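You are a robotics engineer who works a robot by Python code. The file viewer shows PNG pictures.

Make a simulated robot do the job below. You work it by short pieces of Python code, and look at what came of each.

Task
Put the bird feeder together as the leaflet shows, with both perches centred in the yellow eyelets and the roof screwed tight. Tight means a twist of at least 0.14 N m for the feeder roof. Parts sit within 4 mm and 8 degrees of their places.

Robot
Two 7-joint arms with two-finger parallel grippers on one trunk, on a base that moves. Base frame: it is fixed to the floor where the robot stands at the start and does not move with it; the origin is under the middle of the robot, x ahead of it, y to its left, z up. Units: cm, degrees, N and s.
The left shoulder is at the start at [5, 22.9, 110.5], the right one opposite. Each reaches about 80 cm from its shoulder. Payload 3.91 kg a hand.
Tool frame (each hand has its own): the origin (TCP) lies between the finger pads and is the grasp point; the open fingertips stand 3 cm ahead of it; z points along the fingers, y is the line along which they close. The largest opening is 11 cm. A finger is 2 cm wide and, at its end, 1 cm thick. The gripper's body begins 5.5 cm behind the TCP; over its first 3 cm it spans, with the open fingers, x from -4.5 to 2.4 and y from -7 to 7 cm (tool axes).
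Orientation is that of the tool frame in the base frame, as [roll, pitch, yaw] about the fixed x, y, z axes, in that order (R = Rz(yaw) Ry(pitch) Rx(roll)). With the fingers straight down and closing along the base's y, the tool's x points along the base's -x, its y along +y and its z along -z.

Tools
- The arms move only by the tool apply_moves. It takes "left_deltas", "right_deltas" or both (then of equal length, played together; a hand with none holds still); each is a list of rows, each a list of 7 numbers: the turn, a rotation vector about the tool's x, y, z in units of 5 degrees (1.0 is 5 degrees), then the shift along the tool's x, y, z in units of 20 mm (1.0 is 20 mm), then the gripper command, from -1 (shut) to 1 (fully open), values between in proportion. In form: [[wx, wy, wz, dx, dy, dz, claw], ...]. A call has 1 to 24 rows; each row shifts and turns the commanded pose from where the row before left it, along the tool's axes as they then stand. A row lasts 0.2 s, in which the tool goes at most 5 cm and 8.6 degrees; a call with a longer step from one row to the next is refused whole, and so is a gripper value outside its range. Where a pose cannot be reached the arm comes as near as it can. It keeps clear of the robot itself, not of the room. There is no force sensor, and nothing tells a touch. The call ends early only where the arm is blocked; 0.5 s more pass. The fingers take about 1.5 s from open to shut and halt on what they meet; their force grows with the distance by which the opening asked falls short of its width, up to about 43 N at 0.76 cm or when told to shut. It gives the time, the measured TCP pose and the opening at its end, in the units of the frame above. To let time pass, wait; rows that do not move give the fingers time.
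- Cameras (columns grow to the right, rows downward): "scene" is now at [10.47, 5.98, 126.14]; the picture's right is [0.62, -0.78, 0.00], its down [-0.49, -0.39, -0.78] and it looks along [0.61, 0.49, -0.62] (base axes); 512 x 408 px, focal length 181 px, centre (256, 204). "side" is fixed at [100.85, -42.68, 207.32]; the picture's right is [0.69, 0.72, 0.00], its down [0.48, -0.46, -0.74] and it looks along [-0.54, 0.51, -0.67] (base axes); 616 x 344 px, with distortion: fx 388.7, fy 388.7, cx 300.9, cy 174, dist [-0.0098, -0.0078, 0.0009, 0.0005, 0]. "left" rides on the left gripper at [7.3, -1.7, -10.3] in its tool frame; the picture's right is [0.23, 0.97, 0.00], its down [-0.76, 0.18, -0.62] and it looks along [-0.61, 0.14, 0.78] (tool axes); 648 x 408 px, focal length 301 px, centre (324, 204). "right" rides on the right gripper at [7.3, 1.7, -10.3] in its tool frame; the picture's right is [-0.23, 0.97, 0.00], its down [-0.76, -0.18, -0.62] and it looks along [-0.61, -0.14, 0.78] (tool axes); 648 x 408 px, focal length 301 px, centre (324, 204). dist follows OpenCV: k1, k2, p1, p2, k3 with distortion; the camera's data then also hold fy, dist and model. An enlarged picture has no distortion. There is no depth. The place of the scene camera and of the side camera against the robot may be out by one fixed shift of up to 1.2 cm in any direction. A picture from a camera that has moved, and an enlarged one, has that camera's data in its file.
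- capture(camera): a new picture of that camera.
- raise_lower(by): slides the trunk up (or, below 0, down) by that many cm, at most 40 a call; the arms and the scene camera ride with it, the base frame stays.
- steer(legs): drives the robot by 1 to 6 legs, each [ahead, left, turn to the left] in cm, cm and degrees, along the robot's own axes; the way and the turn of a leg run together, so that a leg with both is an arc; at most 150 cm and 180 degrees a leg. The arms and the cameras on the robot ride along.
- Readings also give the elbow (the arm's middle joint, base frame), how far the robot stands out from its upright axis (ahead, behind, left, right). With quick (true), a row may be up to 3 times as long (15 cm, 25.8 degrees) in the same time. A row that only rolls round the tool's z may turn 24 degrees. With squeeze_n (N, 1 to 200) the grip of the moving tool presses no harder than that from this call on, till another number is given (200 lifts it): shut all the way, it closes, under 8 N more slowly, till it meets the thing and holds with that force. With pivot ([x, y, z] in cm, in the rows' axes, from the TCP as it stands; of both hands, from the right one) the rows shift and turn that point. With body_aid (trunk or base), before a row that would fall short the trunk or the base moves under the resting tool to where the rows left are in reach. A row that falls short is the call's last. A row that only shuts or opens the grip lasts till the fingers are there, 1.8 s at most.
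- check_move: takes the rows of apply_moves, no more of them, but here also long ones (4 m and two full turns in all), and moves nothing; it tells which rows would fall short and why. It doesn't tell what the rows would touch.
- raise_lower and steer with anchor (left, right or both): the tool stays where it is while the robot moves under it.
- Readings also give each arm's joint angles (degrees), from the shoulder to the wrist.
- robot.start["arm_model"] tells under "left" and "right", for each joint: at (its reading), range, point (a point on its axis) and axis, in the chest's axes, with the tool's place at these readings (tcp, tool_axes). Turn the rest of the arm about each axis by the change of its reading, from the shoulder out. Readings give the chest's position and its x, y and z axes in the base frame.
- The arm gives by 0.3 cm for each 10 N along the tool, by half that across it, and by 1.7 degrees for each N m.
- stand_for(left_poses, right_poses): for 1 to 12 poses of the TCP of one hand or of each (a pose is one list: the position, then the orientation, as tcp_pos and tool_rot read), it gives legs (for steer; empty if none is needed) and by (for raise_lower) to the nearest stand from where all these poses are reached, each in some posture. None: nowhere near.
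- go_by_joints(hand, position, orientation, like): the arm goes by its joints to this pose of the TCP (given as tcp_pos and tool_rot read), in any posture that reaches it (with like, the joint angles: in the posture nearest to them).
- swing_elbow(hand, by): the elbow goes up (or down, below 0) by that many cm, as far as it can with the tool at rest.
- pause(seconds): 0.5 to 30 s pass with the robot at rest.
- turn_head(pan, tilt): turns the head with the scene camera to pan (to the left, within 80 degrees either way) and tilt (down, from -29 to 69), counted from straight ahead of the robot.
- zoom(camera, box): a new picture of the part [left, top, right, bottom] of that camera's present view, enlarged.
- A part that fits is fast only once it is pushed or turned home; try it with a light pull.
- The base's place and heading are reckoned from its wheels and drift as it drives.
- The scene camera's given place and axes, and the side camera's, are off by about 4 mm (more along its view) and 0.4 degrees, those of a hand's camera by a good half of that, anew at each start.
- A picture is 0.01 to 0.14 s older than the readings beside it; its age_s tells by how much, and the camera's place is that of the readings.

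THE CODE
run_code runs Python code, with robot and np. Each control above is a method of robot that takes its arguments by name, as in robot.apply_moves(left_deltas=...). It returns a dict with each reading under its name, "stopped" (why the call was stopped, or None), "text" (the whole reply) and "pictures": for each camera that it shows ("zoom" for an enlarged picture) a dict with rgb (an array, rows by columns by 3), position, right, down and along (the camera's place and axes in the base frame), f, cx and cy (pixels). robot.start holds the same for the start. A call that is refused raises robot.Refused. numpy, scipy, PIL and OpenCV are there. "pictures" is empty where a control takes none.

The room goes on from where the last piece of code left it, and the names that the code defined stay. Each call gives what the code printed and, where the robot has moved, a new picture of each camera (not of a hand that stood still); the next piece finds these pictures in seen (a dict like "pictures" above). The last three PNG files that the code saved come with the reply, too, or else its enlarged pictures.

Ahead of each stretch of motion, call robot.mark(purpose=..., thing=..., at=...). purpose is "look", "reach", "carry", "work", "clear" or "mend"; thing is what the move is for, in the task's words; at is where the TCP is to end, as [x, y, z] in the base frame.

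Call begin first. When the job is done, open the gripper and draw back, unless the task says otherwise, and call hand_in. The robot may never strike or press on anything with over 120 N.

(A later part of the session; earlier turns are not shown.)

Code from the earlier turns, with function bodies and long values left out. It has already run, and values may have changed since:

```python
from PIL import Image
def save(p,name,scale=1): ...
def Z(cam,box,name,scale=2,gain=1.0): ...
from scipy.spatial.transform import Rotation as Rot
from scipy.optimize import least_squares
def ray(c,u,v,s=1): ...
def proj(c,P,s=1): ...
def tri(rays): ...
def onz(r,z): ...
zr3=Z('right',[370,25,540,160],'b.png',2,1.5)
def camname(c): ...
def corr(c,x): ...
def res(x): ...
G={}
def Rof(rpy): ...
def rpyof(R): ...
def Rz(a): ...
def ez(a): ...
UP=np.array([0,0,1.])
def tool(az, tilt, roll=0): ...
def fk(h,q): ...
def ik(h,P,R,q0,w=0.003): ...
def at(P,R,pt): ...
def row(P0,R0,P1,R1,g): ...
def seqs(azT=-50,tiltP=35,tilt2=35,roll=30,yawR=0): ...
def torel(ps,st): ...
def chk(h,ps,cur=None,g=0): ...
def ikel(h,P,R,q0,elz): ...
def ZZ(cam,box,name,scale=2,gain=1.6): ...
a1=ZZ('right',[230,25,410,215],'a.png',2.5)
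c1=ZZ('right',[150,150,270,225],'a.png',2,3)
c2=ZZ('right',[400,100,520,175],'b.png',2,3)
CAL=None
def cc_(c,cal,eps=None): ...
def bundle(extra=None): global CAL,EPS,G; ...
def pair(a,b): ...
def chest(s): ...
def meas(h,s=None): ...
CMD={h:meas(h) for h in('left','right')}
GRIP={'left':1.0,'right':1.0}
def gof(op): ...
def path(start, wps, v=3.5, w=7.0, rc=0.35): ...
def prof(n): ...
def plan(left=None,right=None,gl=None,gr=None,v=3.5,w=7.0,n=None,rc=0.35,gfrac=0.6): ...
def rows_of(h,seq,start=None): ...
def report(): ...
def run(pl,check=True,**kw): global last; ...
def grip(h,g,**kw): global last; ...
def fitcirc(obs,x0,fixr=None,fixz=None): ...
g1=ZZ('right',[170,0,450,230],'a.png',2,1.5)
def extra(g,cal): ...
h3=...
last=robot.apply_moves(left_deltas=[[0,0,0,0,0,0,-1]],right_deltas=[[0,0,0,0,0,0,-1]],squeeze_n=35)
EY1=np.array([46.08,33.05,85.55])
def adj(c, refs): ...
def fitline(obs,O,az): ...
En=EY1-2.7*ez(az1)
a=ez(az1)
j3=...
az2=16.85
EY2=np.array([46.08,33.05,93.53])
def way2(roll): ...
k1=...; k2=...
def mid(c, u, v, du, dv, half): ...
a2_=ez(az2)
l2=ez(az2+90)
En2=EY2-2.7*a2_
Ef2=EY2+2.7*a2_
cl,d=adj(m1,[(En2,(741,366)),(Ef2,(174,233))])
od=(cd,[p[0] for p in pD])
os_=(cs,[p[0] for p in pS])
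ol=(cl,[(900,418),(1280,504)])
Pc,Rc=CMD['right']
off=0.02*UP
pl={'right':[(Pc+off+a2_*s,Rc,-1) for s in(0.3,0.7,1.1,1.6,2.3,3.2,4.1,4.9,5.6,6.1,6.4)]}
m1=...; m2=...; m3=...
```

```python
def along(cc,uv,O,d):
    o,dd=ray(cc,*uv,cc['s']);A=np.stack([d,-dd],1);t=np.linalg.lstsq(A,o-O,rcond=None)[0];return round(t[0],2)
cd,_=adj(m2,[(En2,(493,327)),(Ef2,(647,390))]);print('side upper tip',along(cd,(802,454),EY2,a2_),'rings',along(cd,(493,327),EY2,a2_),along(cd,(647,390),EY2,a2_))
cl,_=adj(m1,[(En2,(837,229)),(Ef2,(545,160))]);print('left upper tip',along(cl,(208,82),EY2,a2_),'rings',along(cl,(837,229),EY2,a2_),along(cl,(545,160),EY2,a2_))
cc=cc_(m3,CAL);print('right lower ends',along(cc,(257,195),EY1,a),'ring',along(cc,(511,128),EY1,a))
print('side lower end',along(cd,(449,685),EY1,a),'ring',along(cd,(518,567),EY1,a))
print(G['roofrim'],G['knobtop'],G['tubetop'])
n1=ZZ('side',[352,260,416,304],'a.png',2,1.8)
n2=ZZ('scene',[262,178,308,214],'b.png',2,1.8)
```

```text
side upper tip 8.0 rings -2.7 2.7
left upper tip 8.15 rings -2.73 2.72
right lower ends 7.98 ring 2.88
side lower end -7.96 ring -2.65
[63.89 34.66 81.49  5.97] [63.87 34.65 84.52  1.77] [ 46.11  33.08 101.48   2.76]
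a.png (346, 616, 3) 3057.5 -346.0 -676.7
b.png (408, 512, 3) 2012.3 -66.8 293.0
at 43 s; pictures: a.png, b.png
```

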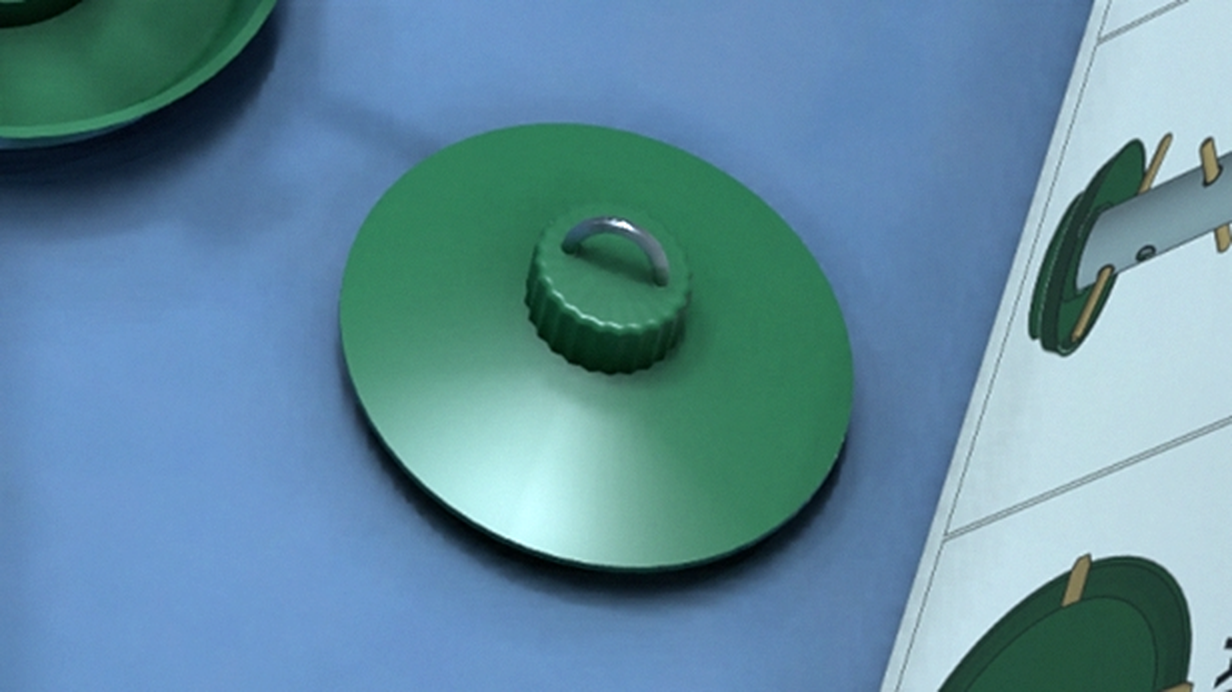

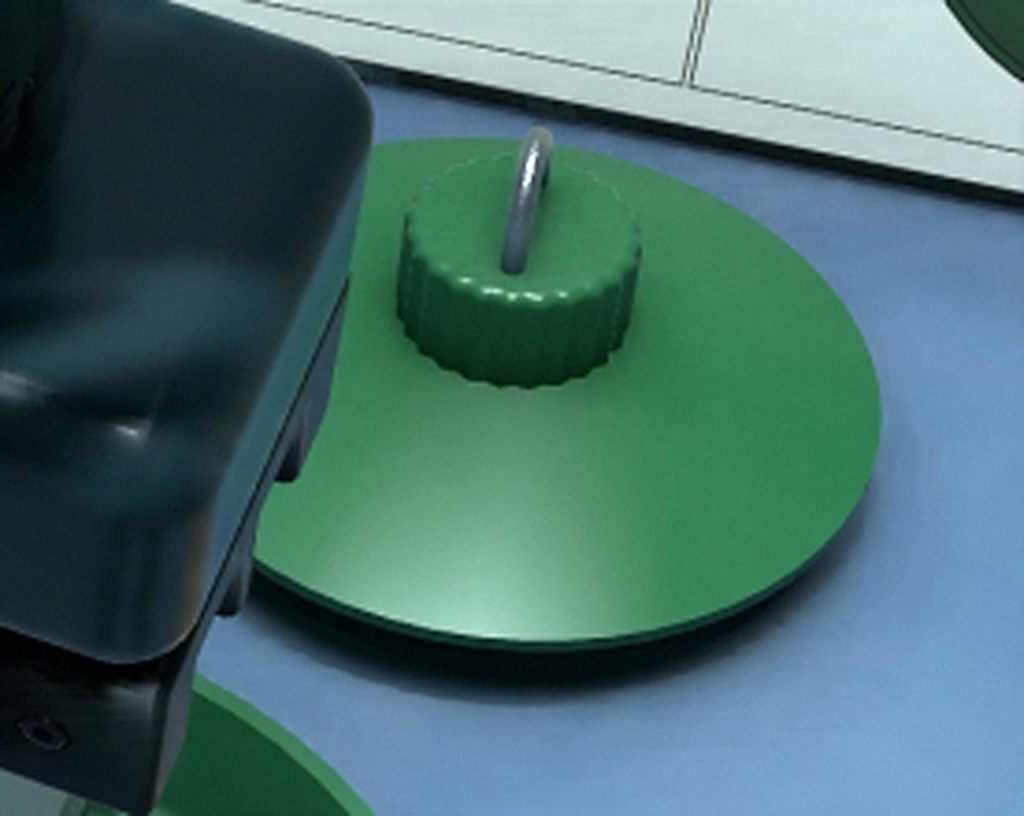

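```python
cd=cc_(n1,CAL);cs=cc_(n2,CAL)
print('knob base',fitcirc([(n1,[(612,374),(527,305),(686,330)],2,0,0),(n2,[(522,387),(398,300),(632,310)],2,0,0)],[63.9,34.66,83,1.78],fixr=1.78))
ROOF=np.array([63.88,34.65,0]);azR=135
Pc,Rc=CMD['right']
Wr=[(Pc+UP*4.2-0.5*a2_,Rc),(np.array([47,23.5,100.5]),tool(62,3)),(np.array([60.5,30.5,98.]),tool(112,0)),(ROOF+UP*92.5,tool(azR-3,0)),(ROOF+UP*88.7,tool(azR,0))]
TT=np.array([46.08,33.05,0])
print(chk('right',Wr+[(ROOF+UP*86.1,tool(azR,0)),(ROOF+UP*100,tool(160,0)),(ROOF*.8+TT*.2+UP*109.5,tool(195,0)),(TT+UP*109,tool(255,0))]+[(TT+UP*107,tool(255-k*60,0)) for k in range(1,6)],cur=last))
```

```text
knob base (array([63.95, 34.69, 82.76,  1.78]), np.float64(0.0942678400112904))
every row is in reach
at 43 s; pictures: scene, side
```

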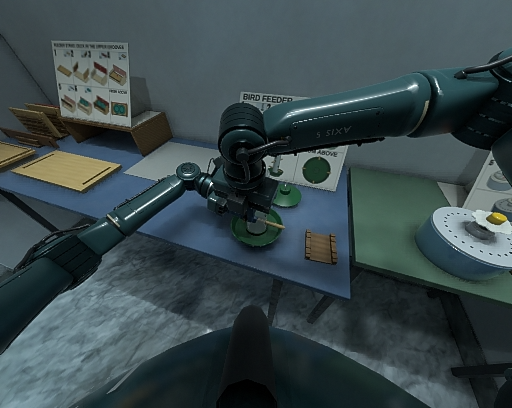

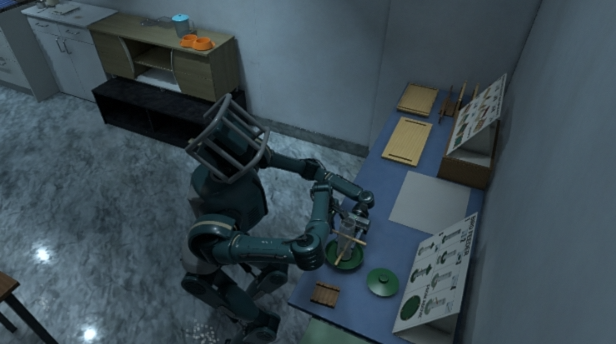

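```python
def handpts(op):
    g=lambda xs,ys,zs:np.array([[x,y,z] for x in xs for y in ys for z in zs])
    f=g([-1,1],[-op/2-1.5,-op/2,op/2,op/2+1.5],np.linspace(-5.5,3,6))
    b=g([-2.4,2.4],np.linspace(-6.3,6.3,9),[-5.5,-8,-10]);m=g([-4.5],[-1.5,1.5],[-5.5,-9])
    c=g([6,8.2,10],[0,3.4],[-9,-13])
    return np.vstack([f,b,m,c])
def segd(Q,A,B):
    d=B-A;t=np.clip((Q-A)@d/(d@d),0,1);return np.linalg.norm(Q-A-t[:,None]*d,axis=1)
def clear(P,R,op):
    Q=P+handpts(op)@R.T
    rr=np.linalg.norm(Q[:,:2]-TT[:2],axis=1)-2.8;dz=Q[:,2]-101.5
    dt=np.where(dz>0,np.hypot(np.maximum(rr,0),dz),rr)
    return round(dt.min(),1),round(segd(Q,EY2-8*a2_,EY2+8*a2_).min()-.5,1)
GRIP['right']=gof(3.0)
pl=plan(right=Wr,gr=gof(5.4),v=3.6,w=8,rc=0.45,gfrac=0.8)
cl_=[clear(P,R,(g+1)*5.5) for P,R,g in pl['right']];print(len(cl_),cl_)
if min(c[0] for c in cl_)>1.2:
    robot.mark(purpose='clear',thing='second perch',at=list(map(float,Wr[0][0])))
    grip('right',gof(3.0))
    robot.mark(purpose='reach',thing='feeder roof',at=list(map(float,ROOF+UP*86.0)))
    if run(pl):
        o1=ZZ('right',[170,20,450,250],'a.png',2,1.6)
        o2=ZZ('scene',[215,140,335,250],'b.png',2.5,1.8)
        o3=ZZ('left',[0,0,648,300],'c.png',2,1.8)
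```

```text
19 [(np.float64(2.6), np.float64(1.1)), (np.float64(2.8), np.float64(2.8)), (np.float64(2.1), np.float64(2.9)), (np.float64(1.8), np.float64(3.1)), (np.float64(1.9), np.float64(3.7)), (np.float64(2.2), np.float64(4.3)), (np.float64(2.4), np.float64(5.0)), (np.float64(2.6), np.float64(5.6)), (np.float64(2.7), np.float64(5.9)), (np.float64(2.9), np.float64(6.0)), (np.float64(3.3), np.float64(5.8)), (np.float64(3.3), np.float64(5.7)), (np.float64(3.9), np.float64(5.6)), (np.float64(4.9), np.float64(5.5)), (np.float64(6.0), np.float64(5.4)), (np.float64(7.3), np.float64(5.7)), (np.float64(8.6), np.float64(5.9)), (np.float64(8.9), np.float64(5.0)), (np.float64(8.9), np.float64(4.8))]
left [45.61 34.62 90.04] [-179.8, -75.0, -73.5] open 5.5 err [-0.02 -0.1   0.07] [ 0.01 -0.05 -0.11] q [52.1, 26.0, -55.4, 74.7, 127.1, -76.5, 98.1] el [10.49, 49.95, 93.73]
right [39.9  31.03 95.7 ] [-174.9, -10.0, 15.9] open 2.98 err [0.02 0.2  0.08] [ 0.03 -0.03 -0.07] q [106.8, 13.1, -99.7, 106.4, -87.0, 79.4, 114.7] el [54.26, 4.32, 119.06]
t 43.7 chest [10.1, 4.81, 110.43] stopped None
left [45.61 34.63 90.04] [-179.8, -75.0, -73.5] open 5.5 err [-0.02 -0.09  0.07] [ 0.01 -0.05 -0.11] q [52.1, 25.9, -55.4, 74.6, 127.1, -76.5, 98.0] el [10.49, 49.99, 93.78]
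right [63.84 34.67 88.73] [-179.9, -0.1, 134.6] open 5.37 err [-0.04  0.02  0.03] [ 0.    0.14 -0.4 ] q [89.4, 10.9, -95.3, 48.5, -86.7, 85.5, -58.6] el [54.55, 6.28, 110.02]
t 48.1 chest [10.1, 4.81, 110.52] stopped None
a.png (408, 648, 3) 534.1 348.8 326.4
b.png (408, 512, 3) 670.6 185.5 237.4
c.png (408, 648, 3) 301.1 324.0 204.0
at 48 s; pictures: scene, right, side, a.png, b.png, c.png
```

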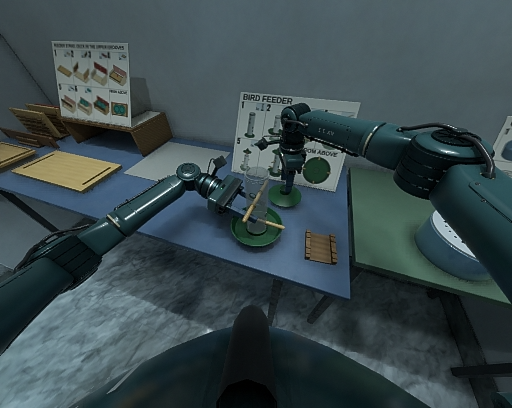

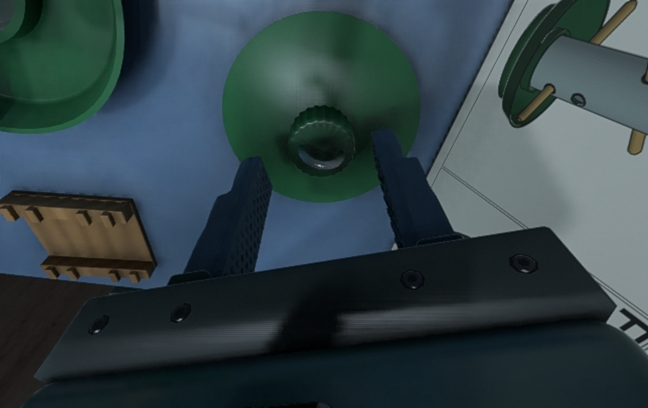

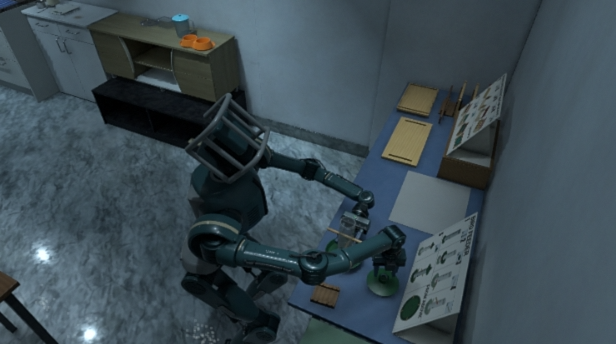

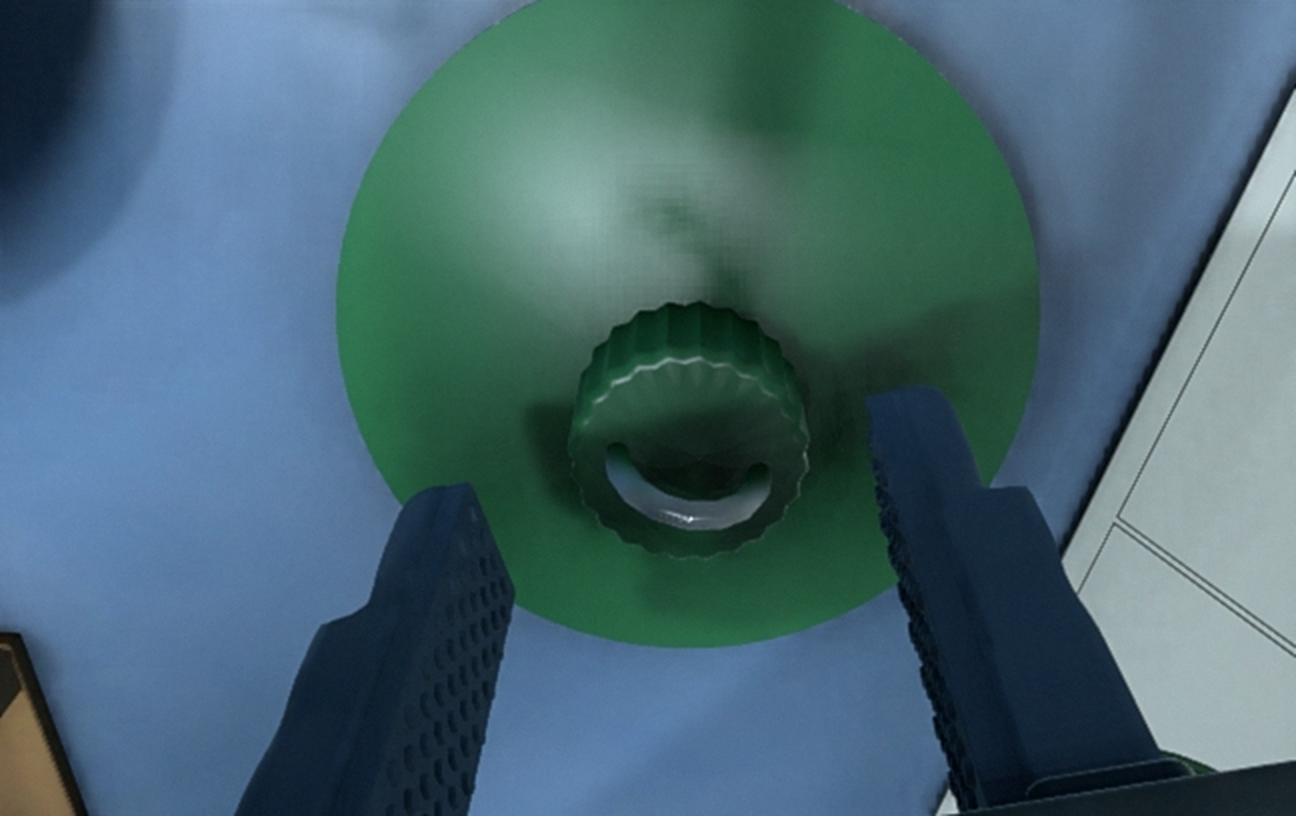

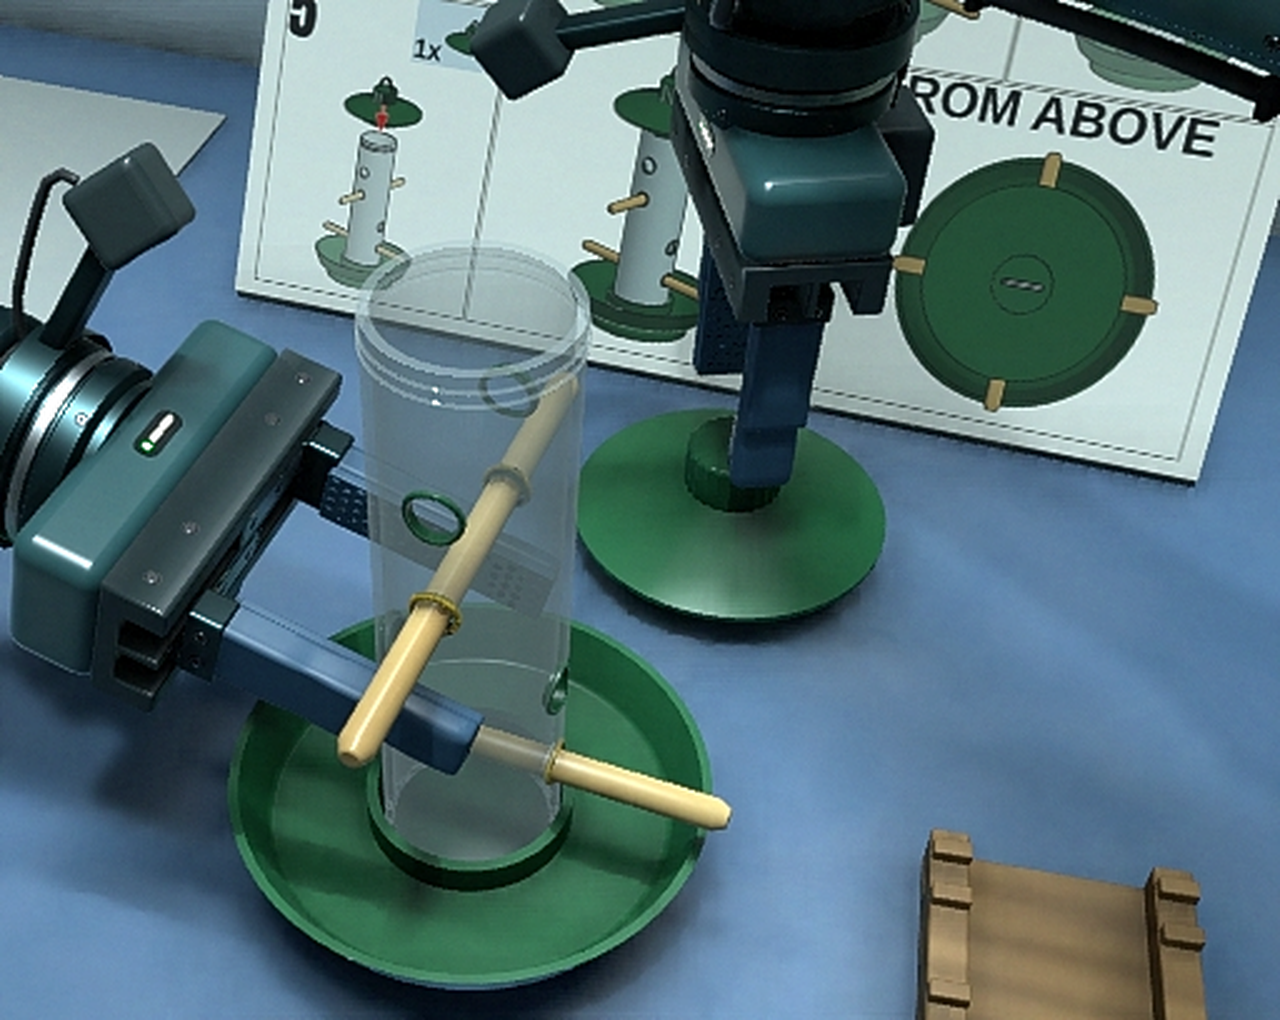

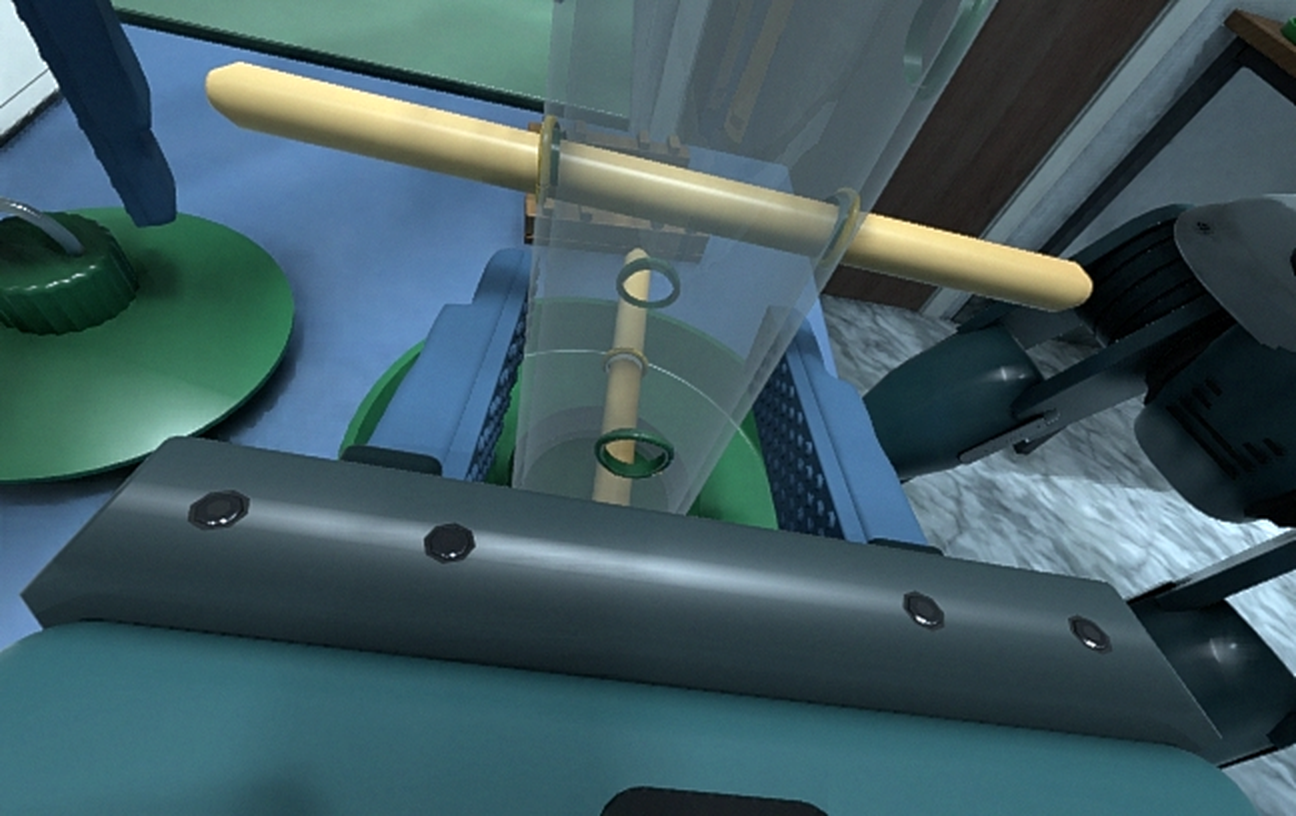

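```python
def intool(c):
    cc=cc_(c,CAL);P,R=meas(c['cam'],c['st']);return R.T@(cc['position']-P),R.T@np.stack([cc['right'],cc['down'],cc['along']],1)
ms=[intool(c) for c in(zr3,a1,g1,h3,j3,k1,m3,o1)]
ms=ms[1:]
mp=np.mean([m[0] for m in ms],0);mB=Rot.from_matrix([m[1] for m in ms]).mean().as_matrix();print(mp)
def toolcam(c):
    d=dict(c);d.update(position=mp,right=mB[:,0],down=mB[:,1],along=mB[:,2]);return d
for c,u,v,sx,sy,op in[(c1,619,186,1,-1,10.99),(c1,795,507,-1,-1,10.99),(c2,355,207,1,1,10.99),(c2,356,595,-1,1,10.99),(g1,539,539,1,-1,3.35),(g1,579,652,-1,-1,3.35),(g1,792,486,1,1,3.35),(o1,470,483,1,-1,5.37),(o1,516,593,-1,-1,5.37),(o1,866,398,1,1,5.37)]:
    print(onz(ray(toolcam(c),u,v,2),2.94),sx,sy*op/2)
def circ_tool(c,pts,r,z0):
    tc=toolcam(c)
    s=least_squares(lambda x:[np.linalg.norm(onz(ray(tc,u,v,c['s']),x[2])[:2]-x[:2])-r for u,v in pts],[0,0,z0]);return s.x,np.abs(s.fun).max()
print('rim',circ_tool(o1,[(336,300),(1040,300),(690,648),(540,0),(838,0),(400,501),(985,489)],5.98,7))
print('knob top',circ_tool(o1,[(568,455),(809,460),(690,358),(690,560)],1.79,4))
print('loop feet',onz(ray(toolcam(o1),617,450,2),4.25),onz(ray(toolcam(o1),759,473,2),4.25))
cl,_=adj(o3,[(En2,(837,229)),(Ef2,(545,160))]);print('upper ends',along(cl,(211,87),EY2,a2_),along(cl,(1088,288),EY2,a2_))
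```

```text
[  7.38   1.84 -10.06]
[ 0.9  -5.52  2.94] 1 -5.495
[-1.02 -5.52  2.94] -1 -5.495
[0.92 5.53 2.94] 1 5.495
[-0.97  5.53  2.94] -1 5.495
[ 0.89 -1.75  2.94] 1 -1.675
[-1.03 -1.76  2.94] -1 -1.675
[0.89 1.75 2.94] 1 1.675
[ 0.88 -2.75  2.94] 1 -2.685
[-1.03 -2.74  2.94] -1 -2.685
[0.91 2.74 2.94] 1 2.685
rim (array([-0.22,  0.11,  7.41]), np.float64(0.02682315100196231))
knob top (array([-0.39,  0.05,  4.54]), np.float64(0.06204259365965359))
loop feet [ 0.26 -0.89  4.25] [-0.6   1.1   4.25]
upper ends 8.1 -8.1
at 48 s; pictures: none, as the robot has not moved
```

```python
Pc,Rc=CMD['right'];Pg=Pc+Rc@np.array([-0.12,0.09,2.7])
pl=plan(right=[(Pg,Rc)],gr=gof(4.6),v=1.2)
if run(pl):
    grip('right',-1,squeeze_n=25)
    o1=ZZ('right',[130,0,510,250],'a.png',2,1.6)
    o2=ZZ('scene',[255,160,320,212],'b.png',2,1.8)
```

```text
left [45.61 34.63 90.04] [-179.8, -75.0, -73.5] open 5.5 err [-0.02 -0.09  0.07] [ 0.01 -0.05 -0.11] q [52.1, 25.9, -55.4, 74.6, 127.1, -76.5, 98.0] el [10.49, 49.99, 93.78]
right [64.06 34.71 86.08] [-179.8, -0.2, 135.0] open 4.62 err [0.03 0.08 0.08] [0.   0.28 0.  ] q [86.8, 10.1, -96.0, 46.5, -87.6, 83.1, -60.2] el [54.26, 6.48, 108.33]
t 49.8 chest [10.1, 4.81, 110.52] stopped None
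left [45.61 34.63 90.04] [-179.8, -75.0, -73.5] open 5.5 err [-0.02 -0.09  0.07] [ 0.01 -0.05 -0.11] q [52.1, 25.9, -55.4, 74.5, 127.1, -76.5, 98.0] el [10.49, 49.99, 93.78]
right [64.06 34.72 86.1 ] [-179.8, -0.2, 135.0] open 3.44 err [0.03 0.09 0.1 ] [0.   0.28 0.  ] q [86.8, 10.0, -96.0, 46.3, -87.5, 83.2, -60.3] el [54.19, 6.67, 108.36]
t 50.8 chest [10.09, 4.81, 110.52] stopped None
a.png (408, 648, 3) 491.4 330.5 332.9
b.png (408, 512, 3) 1418.5 8.8 345.2
at 51 s; pictures: scene, right, side, a.png, b.png
```

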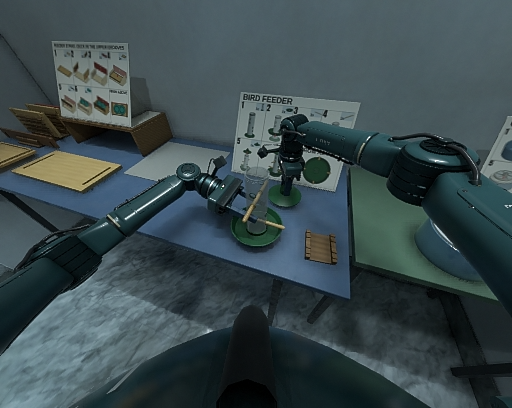

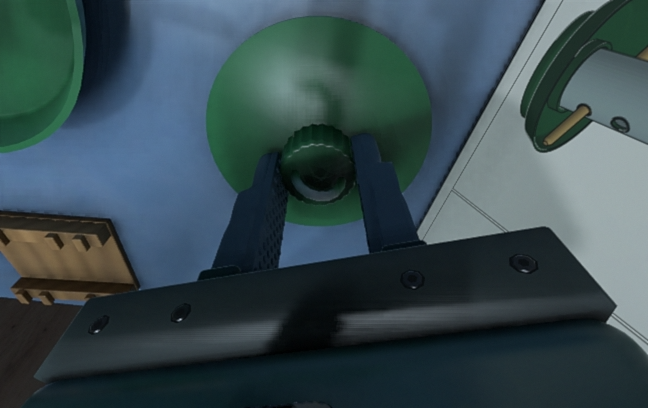

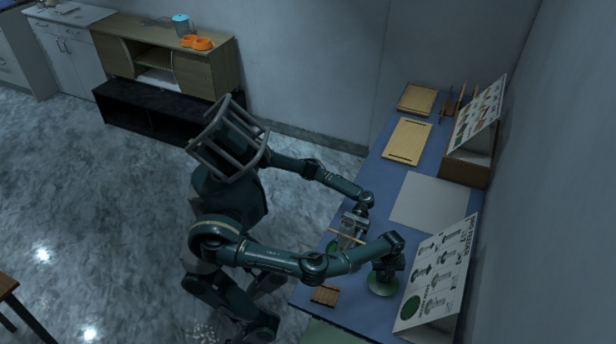

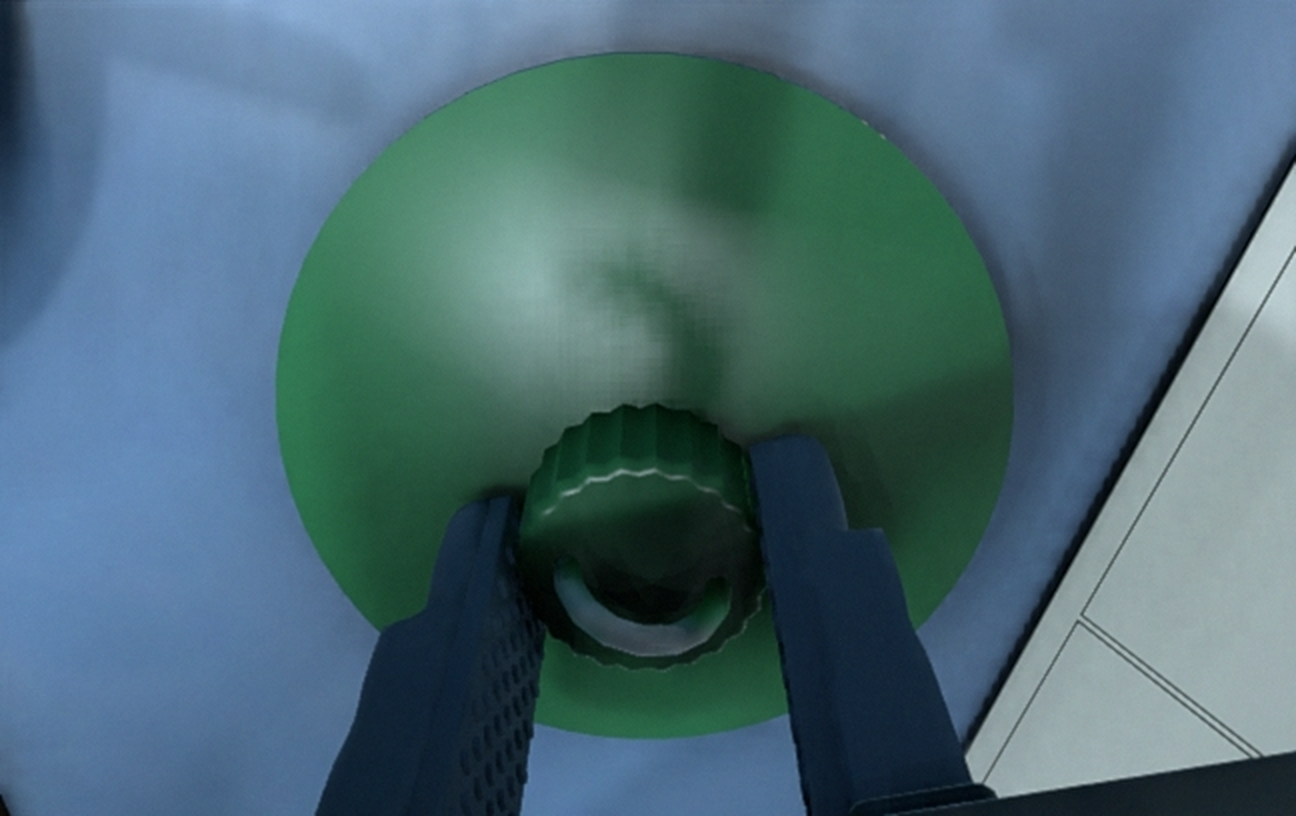

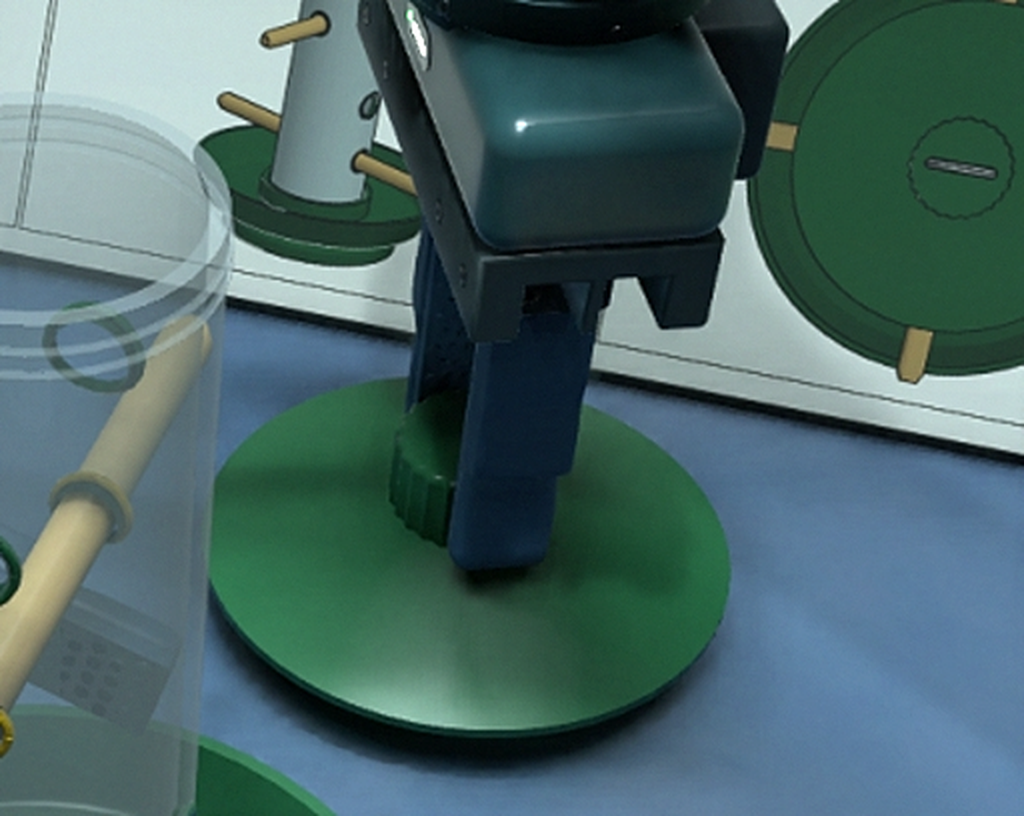

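```python
rimT,_e=circ_tool(o1,[(276,395),(1014,395),(645,52),(650,739),(380,631),(918,628),(400,136),(890,141)],5.98,4.7);print('rim in tool',rimT,_e)
Pc,Rc=CMD['right'];az0=262
Wr=[(Pc+UP*14,tool(170,0)),(np.array([60.5,34.3,109.6]),tool(205,0)),(np.r_[TT[:2],109.6]+1.5*ez(5),tool(az0-8,0)),(np.r_[TT[:2],108.7],tool(az0,0))]
pl=plan(right=Wr,v=3.4,w=8.2,rc=0.45)
cl_=[]
for P,R,g in pl['right']:
    rr=np.linalg.norm(P[:2]-TT[:2]);cl_.append((round(rr,1),round(P[2]-6.1,1),float(clear(P,R,3.5)[0])))
print(len(cl_),[tuple(map(float,c)) for c in cl_])
if all(c[0]>10.5 or c[1]>102.3 for c in cl_):
    robot.mark(purpose='carry',thing='feeder roof',at=[46.08,33.05,107.2])
    if run(pl):
        p1=ZZ('right',[130,0,510,250],'a.png',2,1.6)
        p2=ZZ('scene',[205,125,310,215],'b.png',2.5,1.8)
        p3=ZZ('side',[305,190,395,262],'c.png',2,1.8)
```

```text
rim in tool [-0.09  0.02  4.71] 0.02568437679166724
18 [(18.0, 81.2, 9.3), (18.0, 83.7, 9.5), (18.0, 86.8, 8.2), (18.0, 89.9, 7.8), (17.7, 92.7, 8.6), (17.3, 95.3, 10.1), (16.6, 97.6, 11.9), (15.8, 99.8, 12.0), (14.8, 101.5, 11.0), (13.4, 102.7, 9.8), (11.7, 103.4, 8.4), (9.8, 103.5, 6.8), (7.7, 103.5, 5.5), (5.6, 103.5, 5.1), (3.5, 103.5, 5.1), (1.5, 103.4, 5.0), (0.5, 102.9, 4.5), (0.0, 102.6, 4.2)]
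left [45.61 34.63 90.04] [-179.8, -75.0, -73.5] open 5.5 err [-0.02 -0.09  0.07] [ 0.01 -0.05 -0.11] q [52.2, 26.0, -55.3, 74.7, 127.2, -76.5, 98.2] el [10.31, 50.04, 94.04]
right [ 46.13  33.28 108.89] [-179.8, -0.1, -98.3] open 3.44 err [0.05 0.23 0.19] [-0.13 -0.18 -0.3 ] q [108.8, 11.0, -84.0, 78.1, -73.7, 103.0, -153.3] el [53.31, 4.97, 120.64]
t 54.9 chest [10.02, 4.8, 110.41] stopped None
a.png (408, 648, 3) 491.4 330.5 332.9
b.png (408, 512, 3) 819.6 249.2 358.1
c.png (346, 616, 3) 1869.3 71.8 -76.9
at 55 s; pictures: scene, right, side, a.png, b.png, c.png
```

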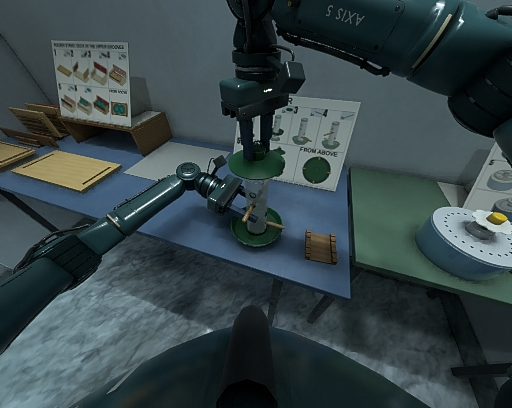

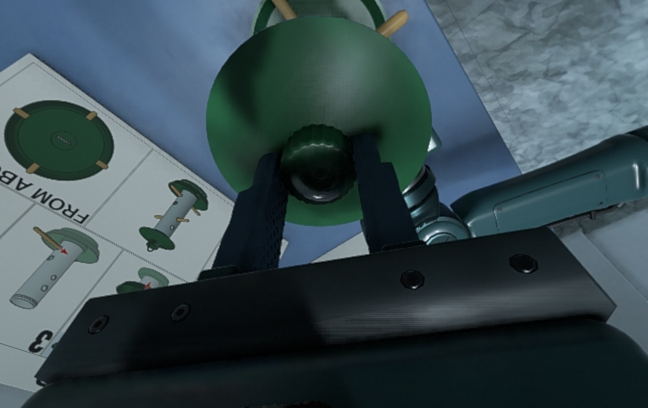

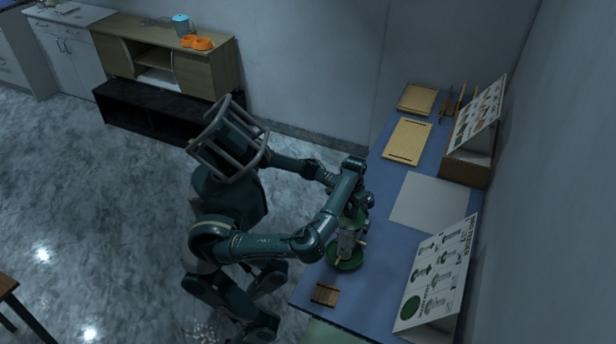

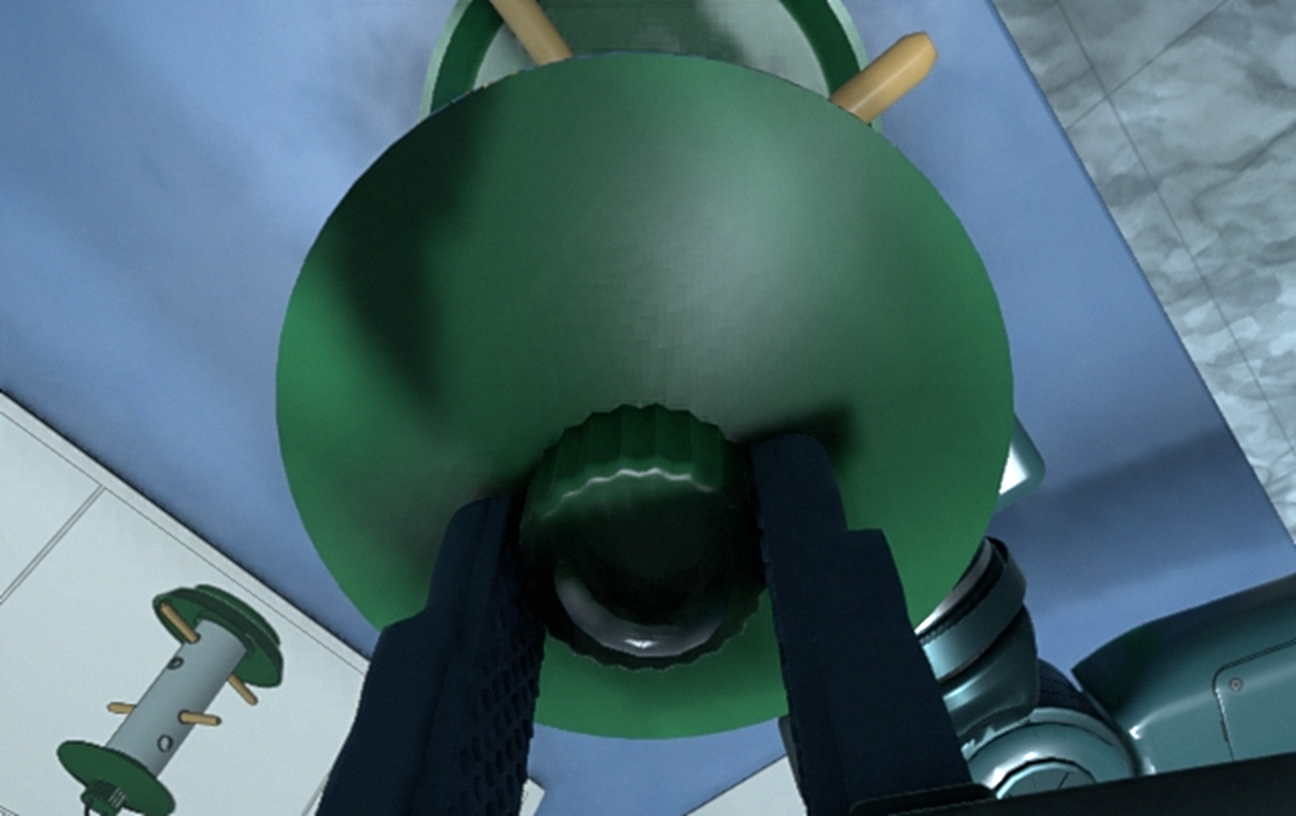

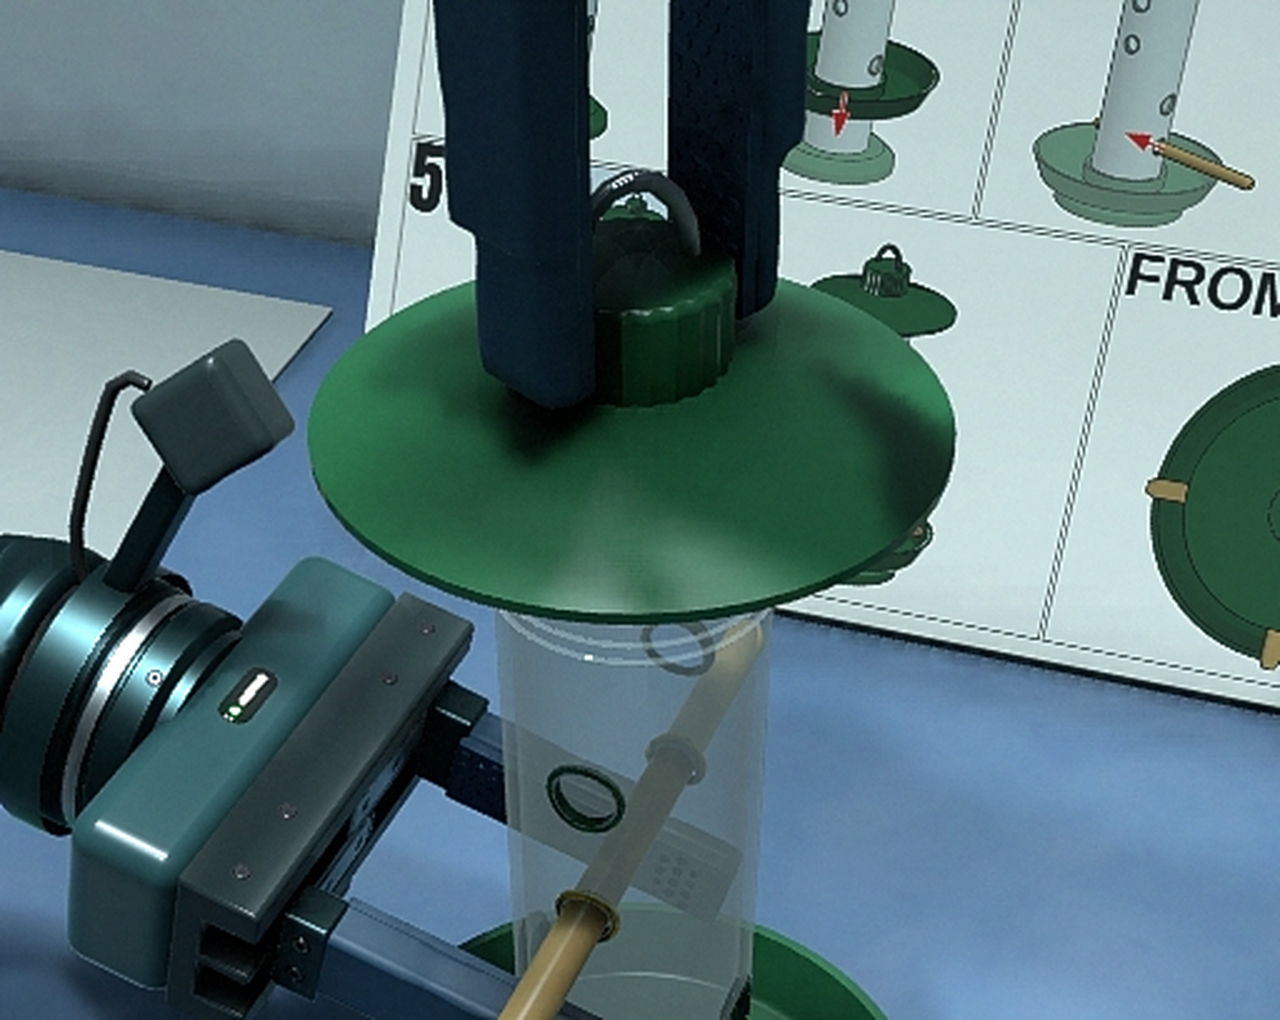

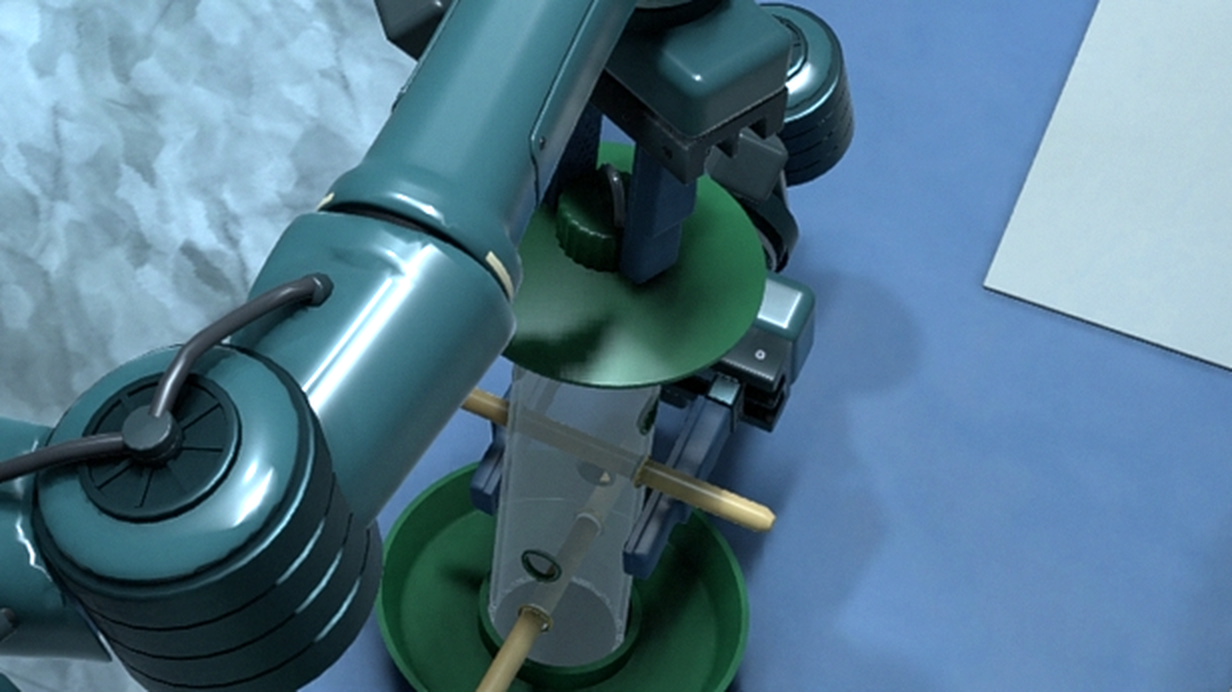

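```python
def fitc(obs,x0,r):
    s=least_squares(lambda x:[np.linalg.norm(onz(ray(cc,u,v,cc['s']),x[2])[:2]-x[:2])-r for cc,pts in obs for u,v in pts],x0);return s.x,round(np.abs(s.fun).max(),3)
cs,d=adj(p2,[(En2,(588,915)),(En2+UP*3.38,(586,798)),(Ef2,(675,761))]);print(d)
cd,d=adj(p3,[(En,(535,620)),(Ef2,(642,473)),(En+UP*3.38,(541,565))]);print(d)
oS=(cs,[(307,440),(956,440),(630,612),(400,312),(850,308),(420,570),(850,567)]);oD=(cd,[(766,270),(615,384),(540,369),(720,357),(730,194)])
print('both',fitc([oS,oD],[46,33,104],5.98),'scene',fitc([oS],[46,33,104],5.98))
cs2,d=adj(o2 if False else m3 if False else k2,[(En2,(376,334)),(En2+UP*3.38,(375,260)),(Ef2,(432,236))])
print('tube top',fitc([(cs2,[(405,51),(315,100),(495,100),(405,152)])],[46,33,101.4],2.76))
cc=cc_(p1,CAL);print('right cam: perch end',onz(ray(cc,928,48,2),93.5),EY2-8*a2_,'rim',fitc([(cc,[(276,395),(1014,395),(645,52),(650,739)])],[46,33,104],5.98))
```

```text
[-0.86 -1.01]
[1.15 0.36]
both (array([ 46.05,  33.19, 104.15]), np.float64(0.117)) scene (array([ 46.34,  33.36, 103.92]), np.float64(0.058))
tube top (array([ 46.52,  33.43, 100.93]), np.float64(0.069))
right cam: perch end [38.45 31.03 93.5 ] [38.42 30.73 93.53] rim (array([ 45.95,  33.3 , 104.11]), np.float64(0.012))
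at 55 s; pictures: none, as the robot has not moved
```

```python
from scipy.ndimage import map_coordinates
def rimedge(cc,C,r,angs,w=0.45):
    im=cc['rgb'].astype(float);gr=(im[...,1]-im[...,2]*0.5-im[...,0]*0.5)/(im.sum(-1)+20);pts=[]
    for t in angs:
        rs=np.linspace(r-w,r+w,61);uv=proj(cc,np.array(C)+rs[:,None]*ez(t));y=map_coordinates(gr,[uv[:,1]-.5,uv[:,0]-.5],order=1)
        hi,lo=y[:10].mean(),y[-10:].mean()
        if hi-lo<0.05: continue
        i=np.argmax(y<(hi+lo)/2);pts.append(tuple(uv[i]*cc['s']))
    return pts
C0=[46.05,33.15,104.15]
eS=rimedge(cs,C0,5.98,list(range(-52,0,6))+list(range(80,130,6)));eD=rimedge(cd,C0,5.98,range(10,70,5))
def fitc2(obs,z=None,r=None):
    def f(x): return [np.linalg.norm(onz(ray(cc,u,v,cc['s']),z or x[2])[:2]-x[:2])-(r or x[3]) for cc,pts in obs for u,v in pts]+[1e-3*(x[2]-104.15),1e-3*(x[3]-6)]
    s=least_squares(f,[46,33,104.15,6]);return s.x,round(np.abs(s.fun).max(),3)
print(len(eS),len(eD));print(fitc2([(cs,eS)],z=104.15));print(fitc2([(cs,eS),(cd,eD)],z=104.15));print(fitc2([(cs,eS),(cd,eD)]))
from PIL import ImageDraw
for cc,nm in((cs,'a.png'),(cd,'b.png')):
    im=Image.fromarray(np.clip(cc['rgb']*1.8,0,255).astype(np.uint8)).resize((int(cc['rgb'].shape[1]*cc['s']),int(cc['rgb'].shape[0]*cc['s'])),Image.LANCZOS);dr=ImageDraw.Draw(im)
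    for t in range(0,360,6):
        for z,r_,col in((104.15,5.98,'red'),(100.65,2.78,'yellow'),(96,2.75,'cyan')):
            u,v=proj(cc,TT+UP*z+r_*ez(t),cc['s'])[0];dr.ellipse([u-1.5,v-1.5,u+1.5,v+1.5],fill=col)
    im.save(nm)
```

```text
14 12
(array([ 46.07,  33.13, 104.15,   5.95]), np.float64(0.022))
(array([ 46.13,  33.19, 104.15,   5.93]), np.float64(0.19))
(array([ 46.12,  33.19, 104.14,   5.94]), np.float64(0.19))
at 55 s; pictures: a.png, b.png
```

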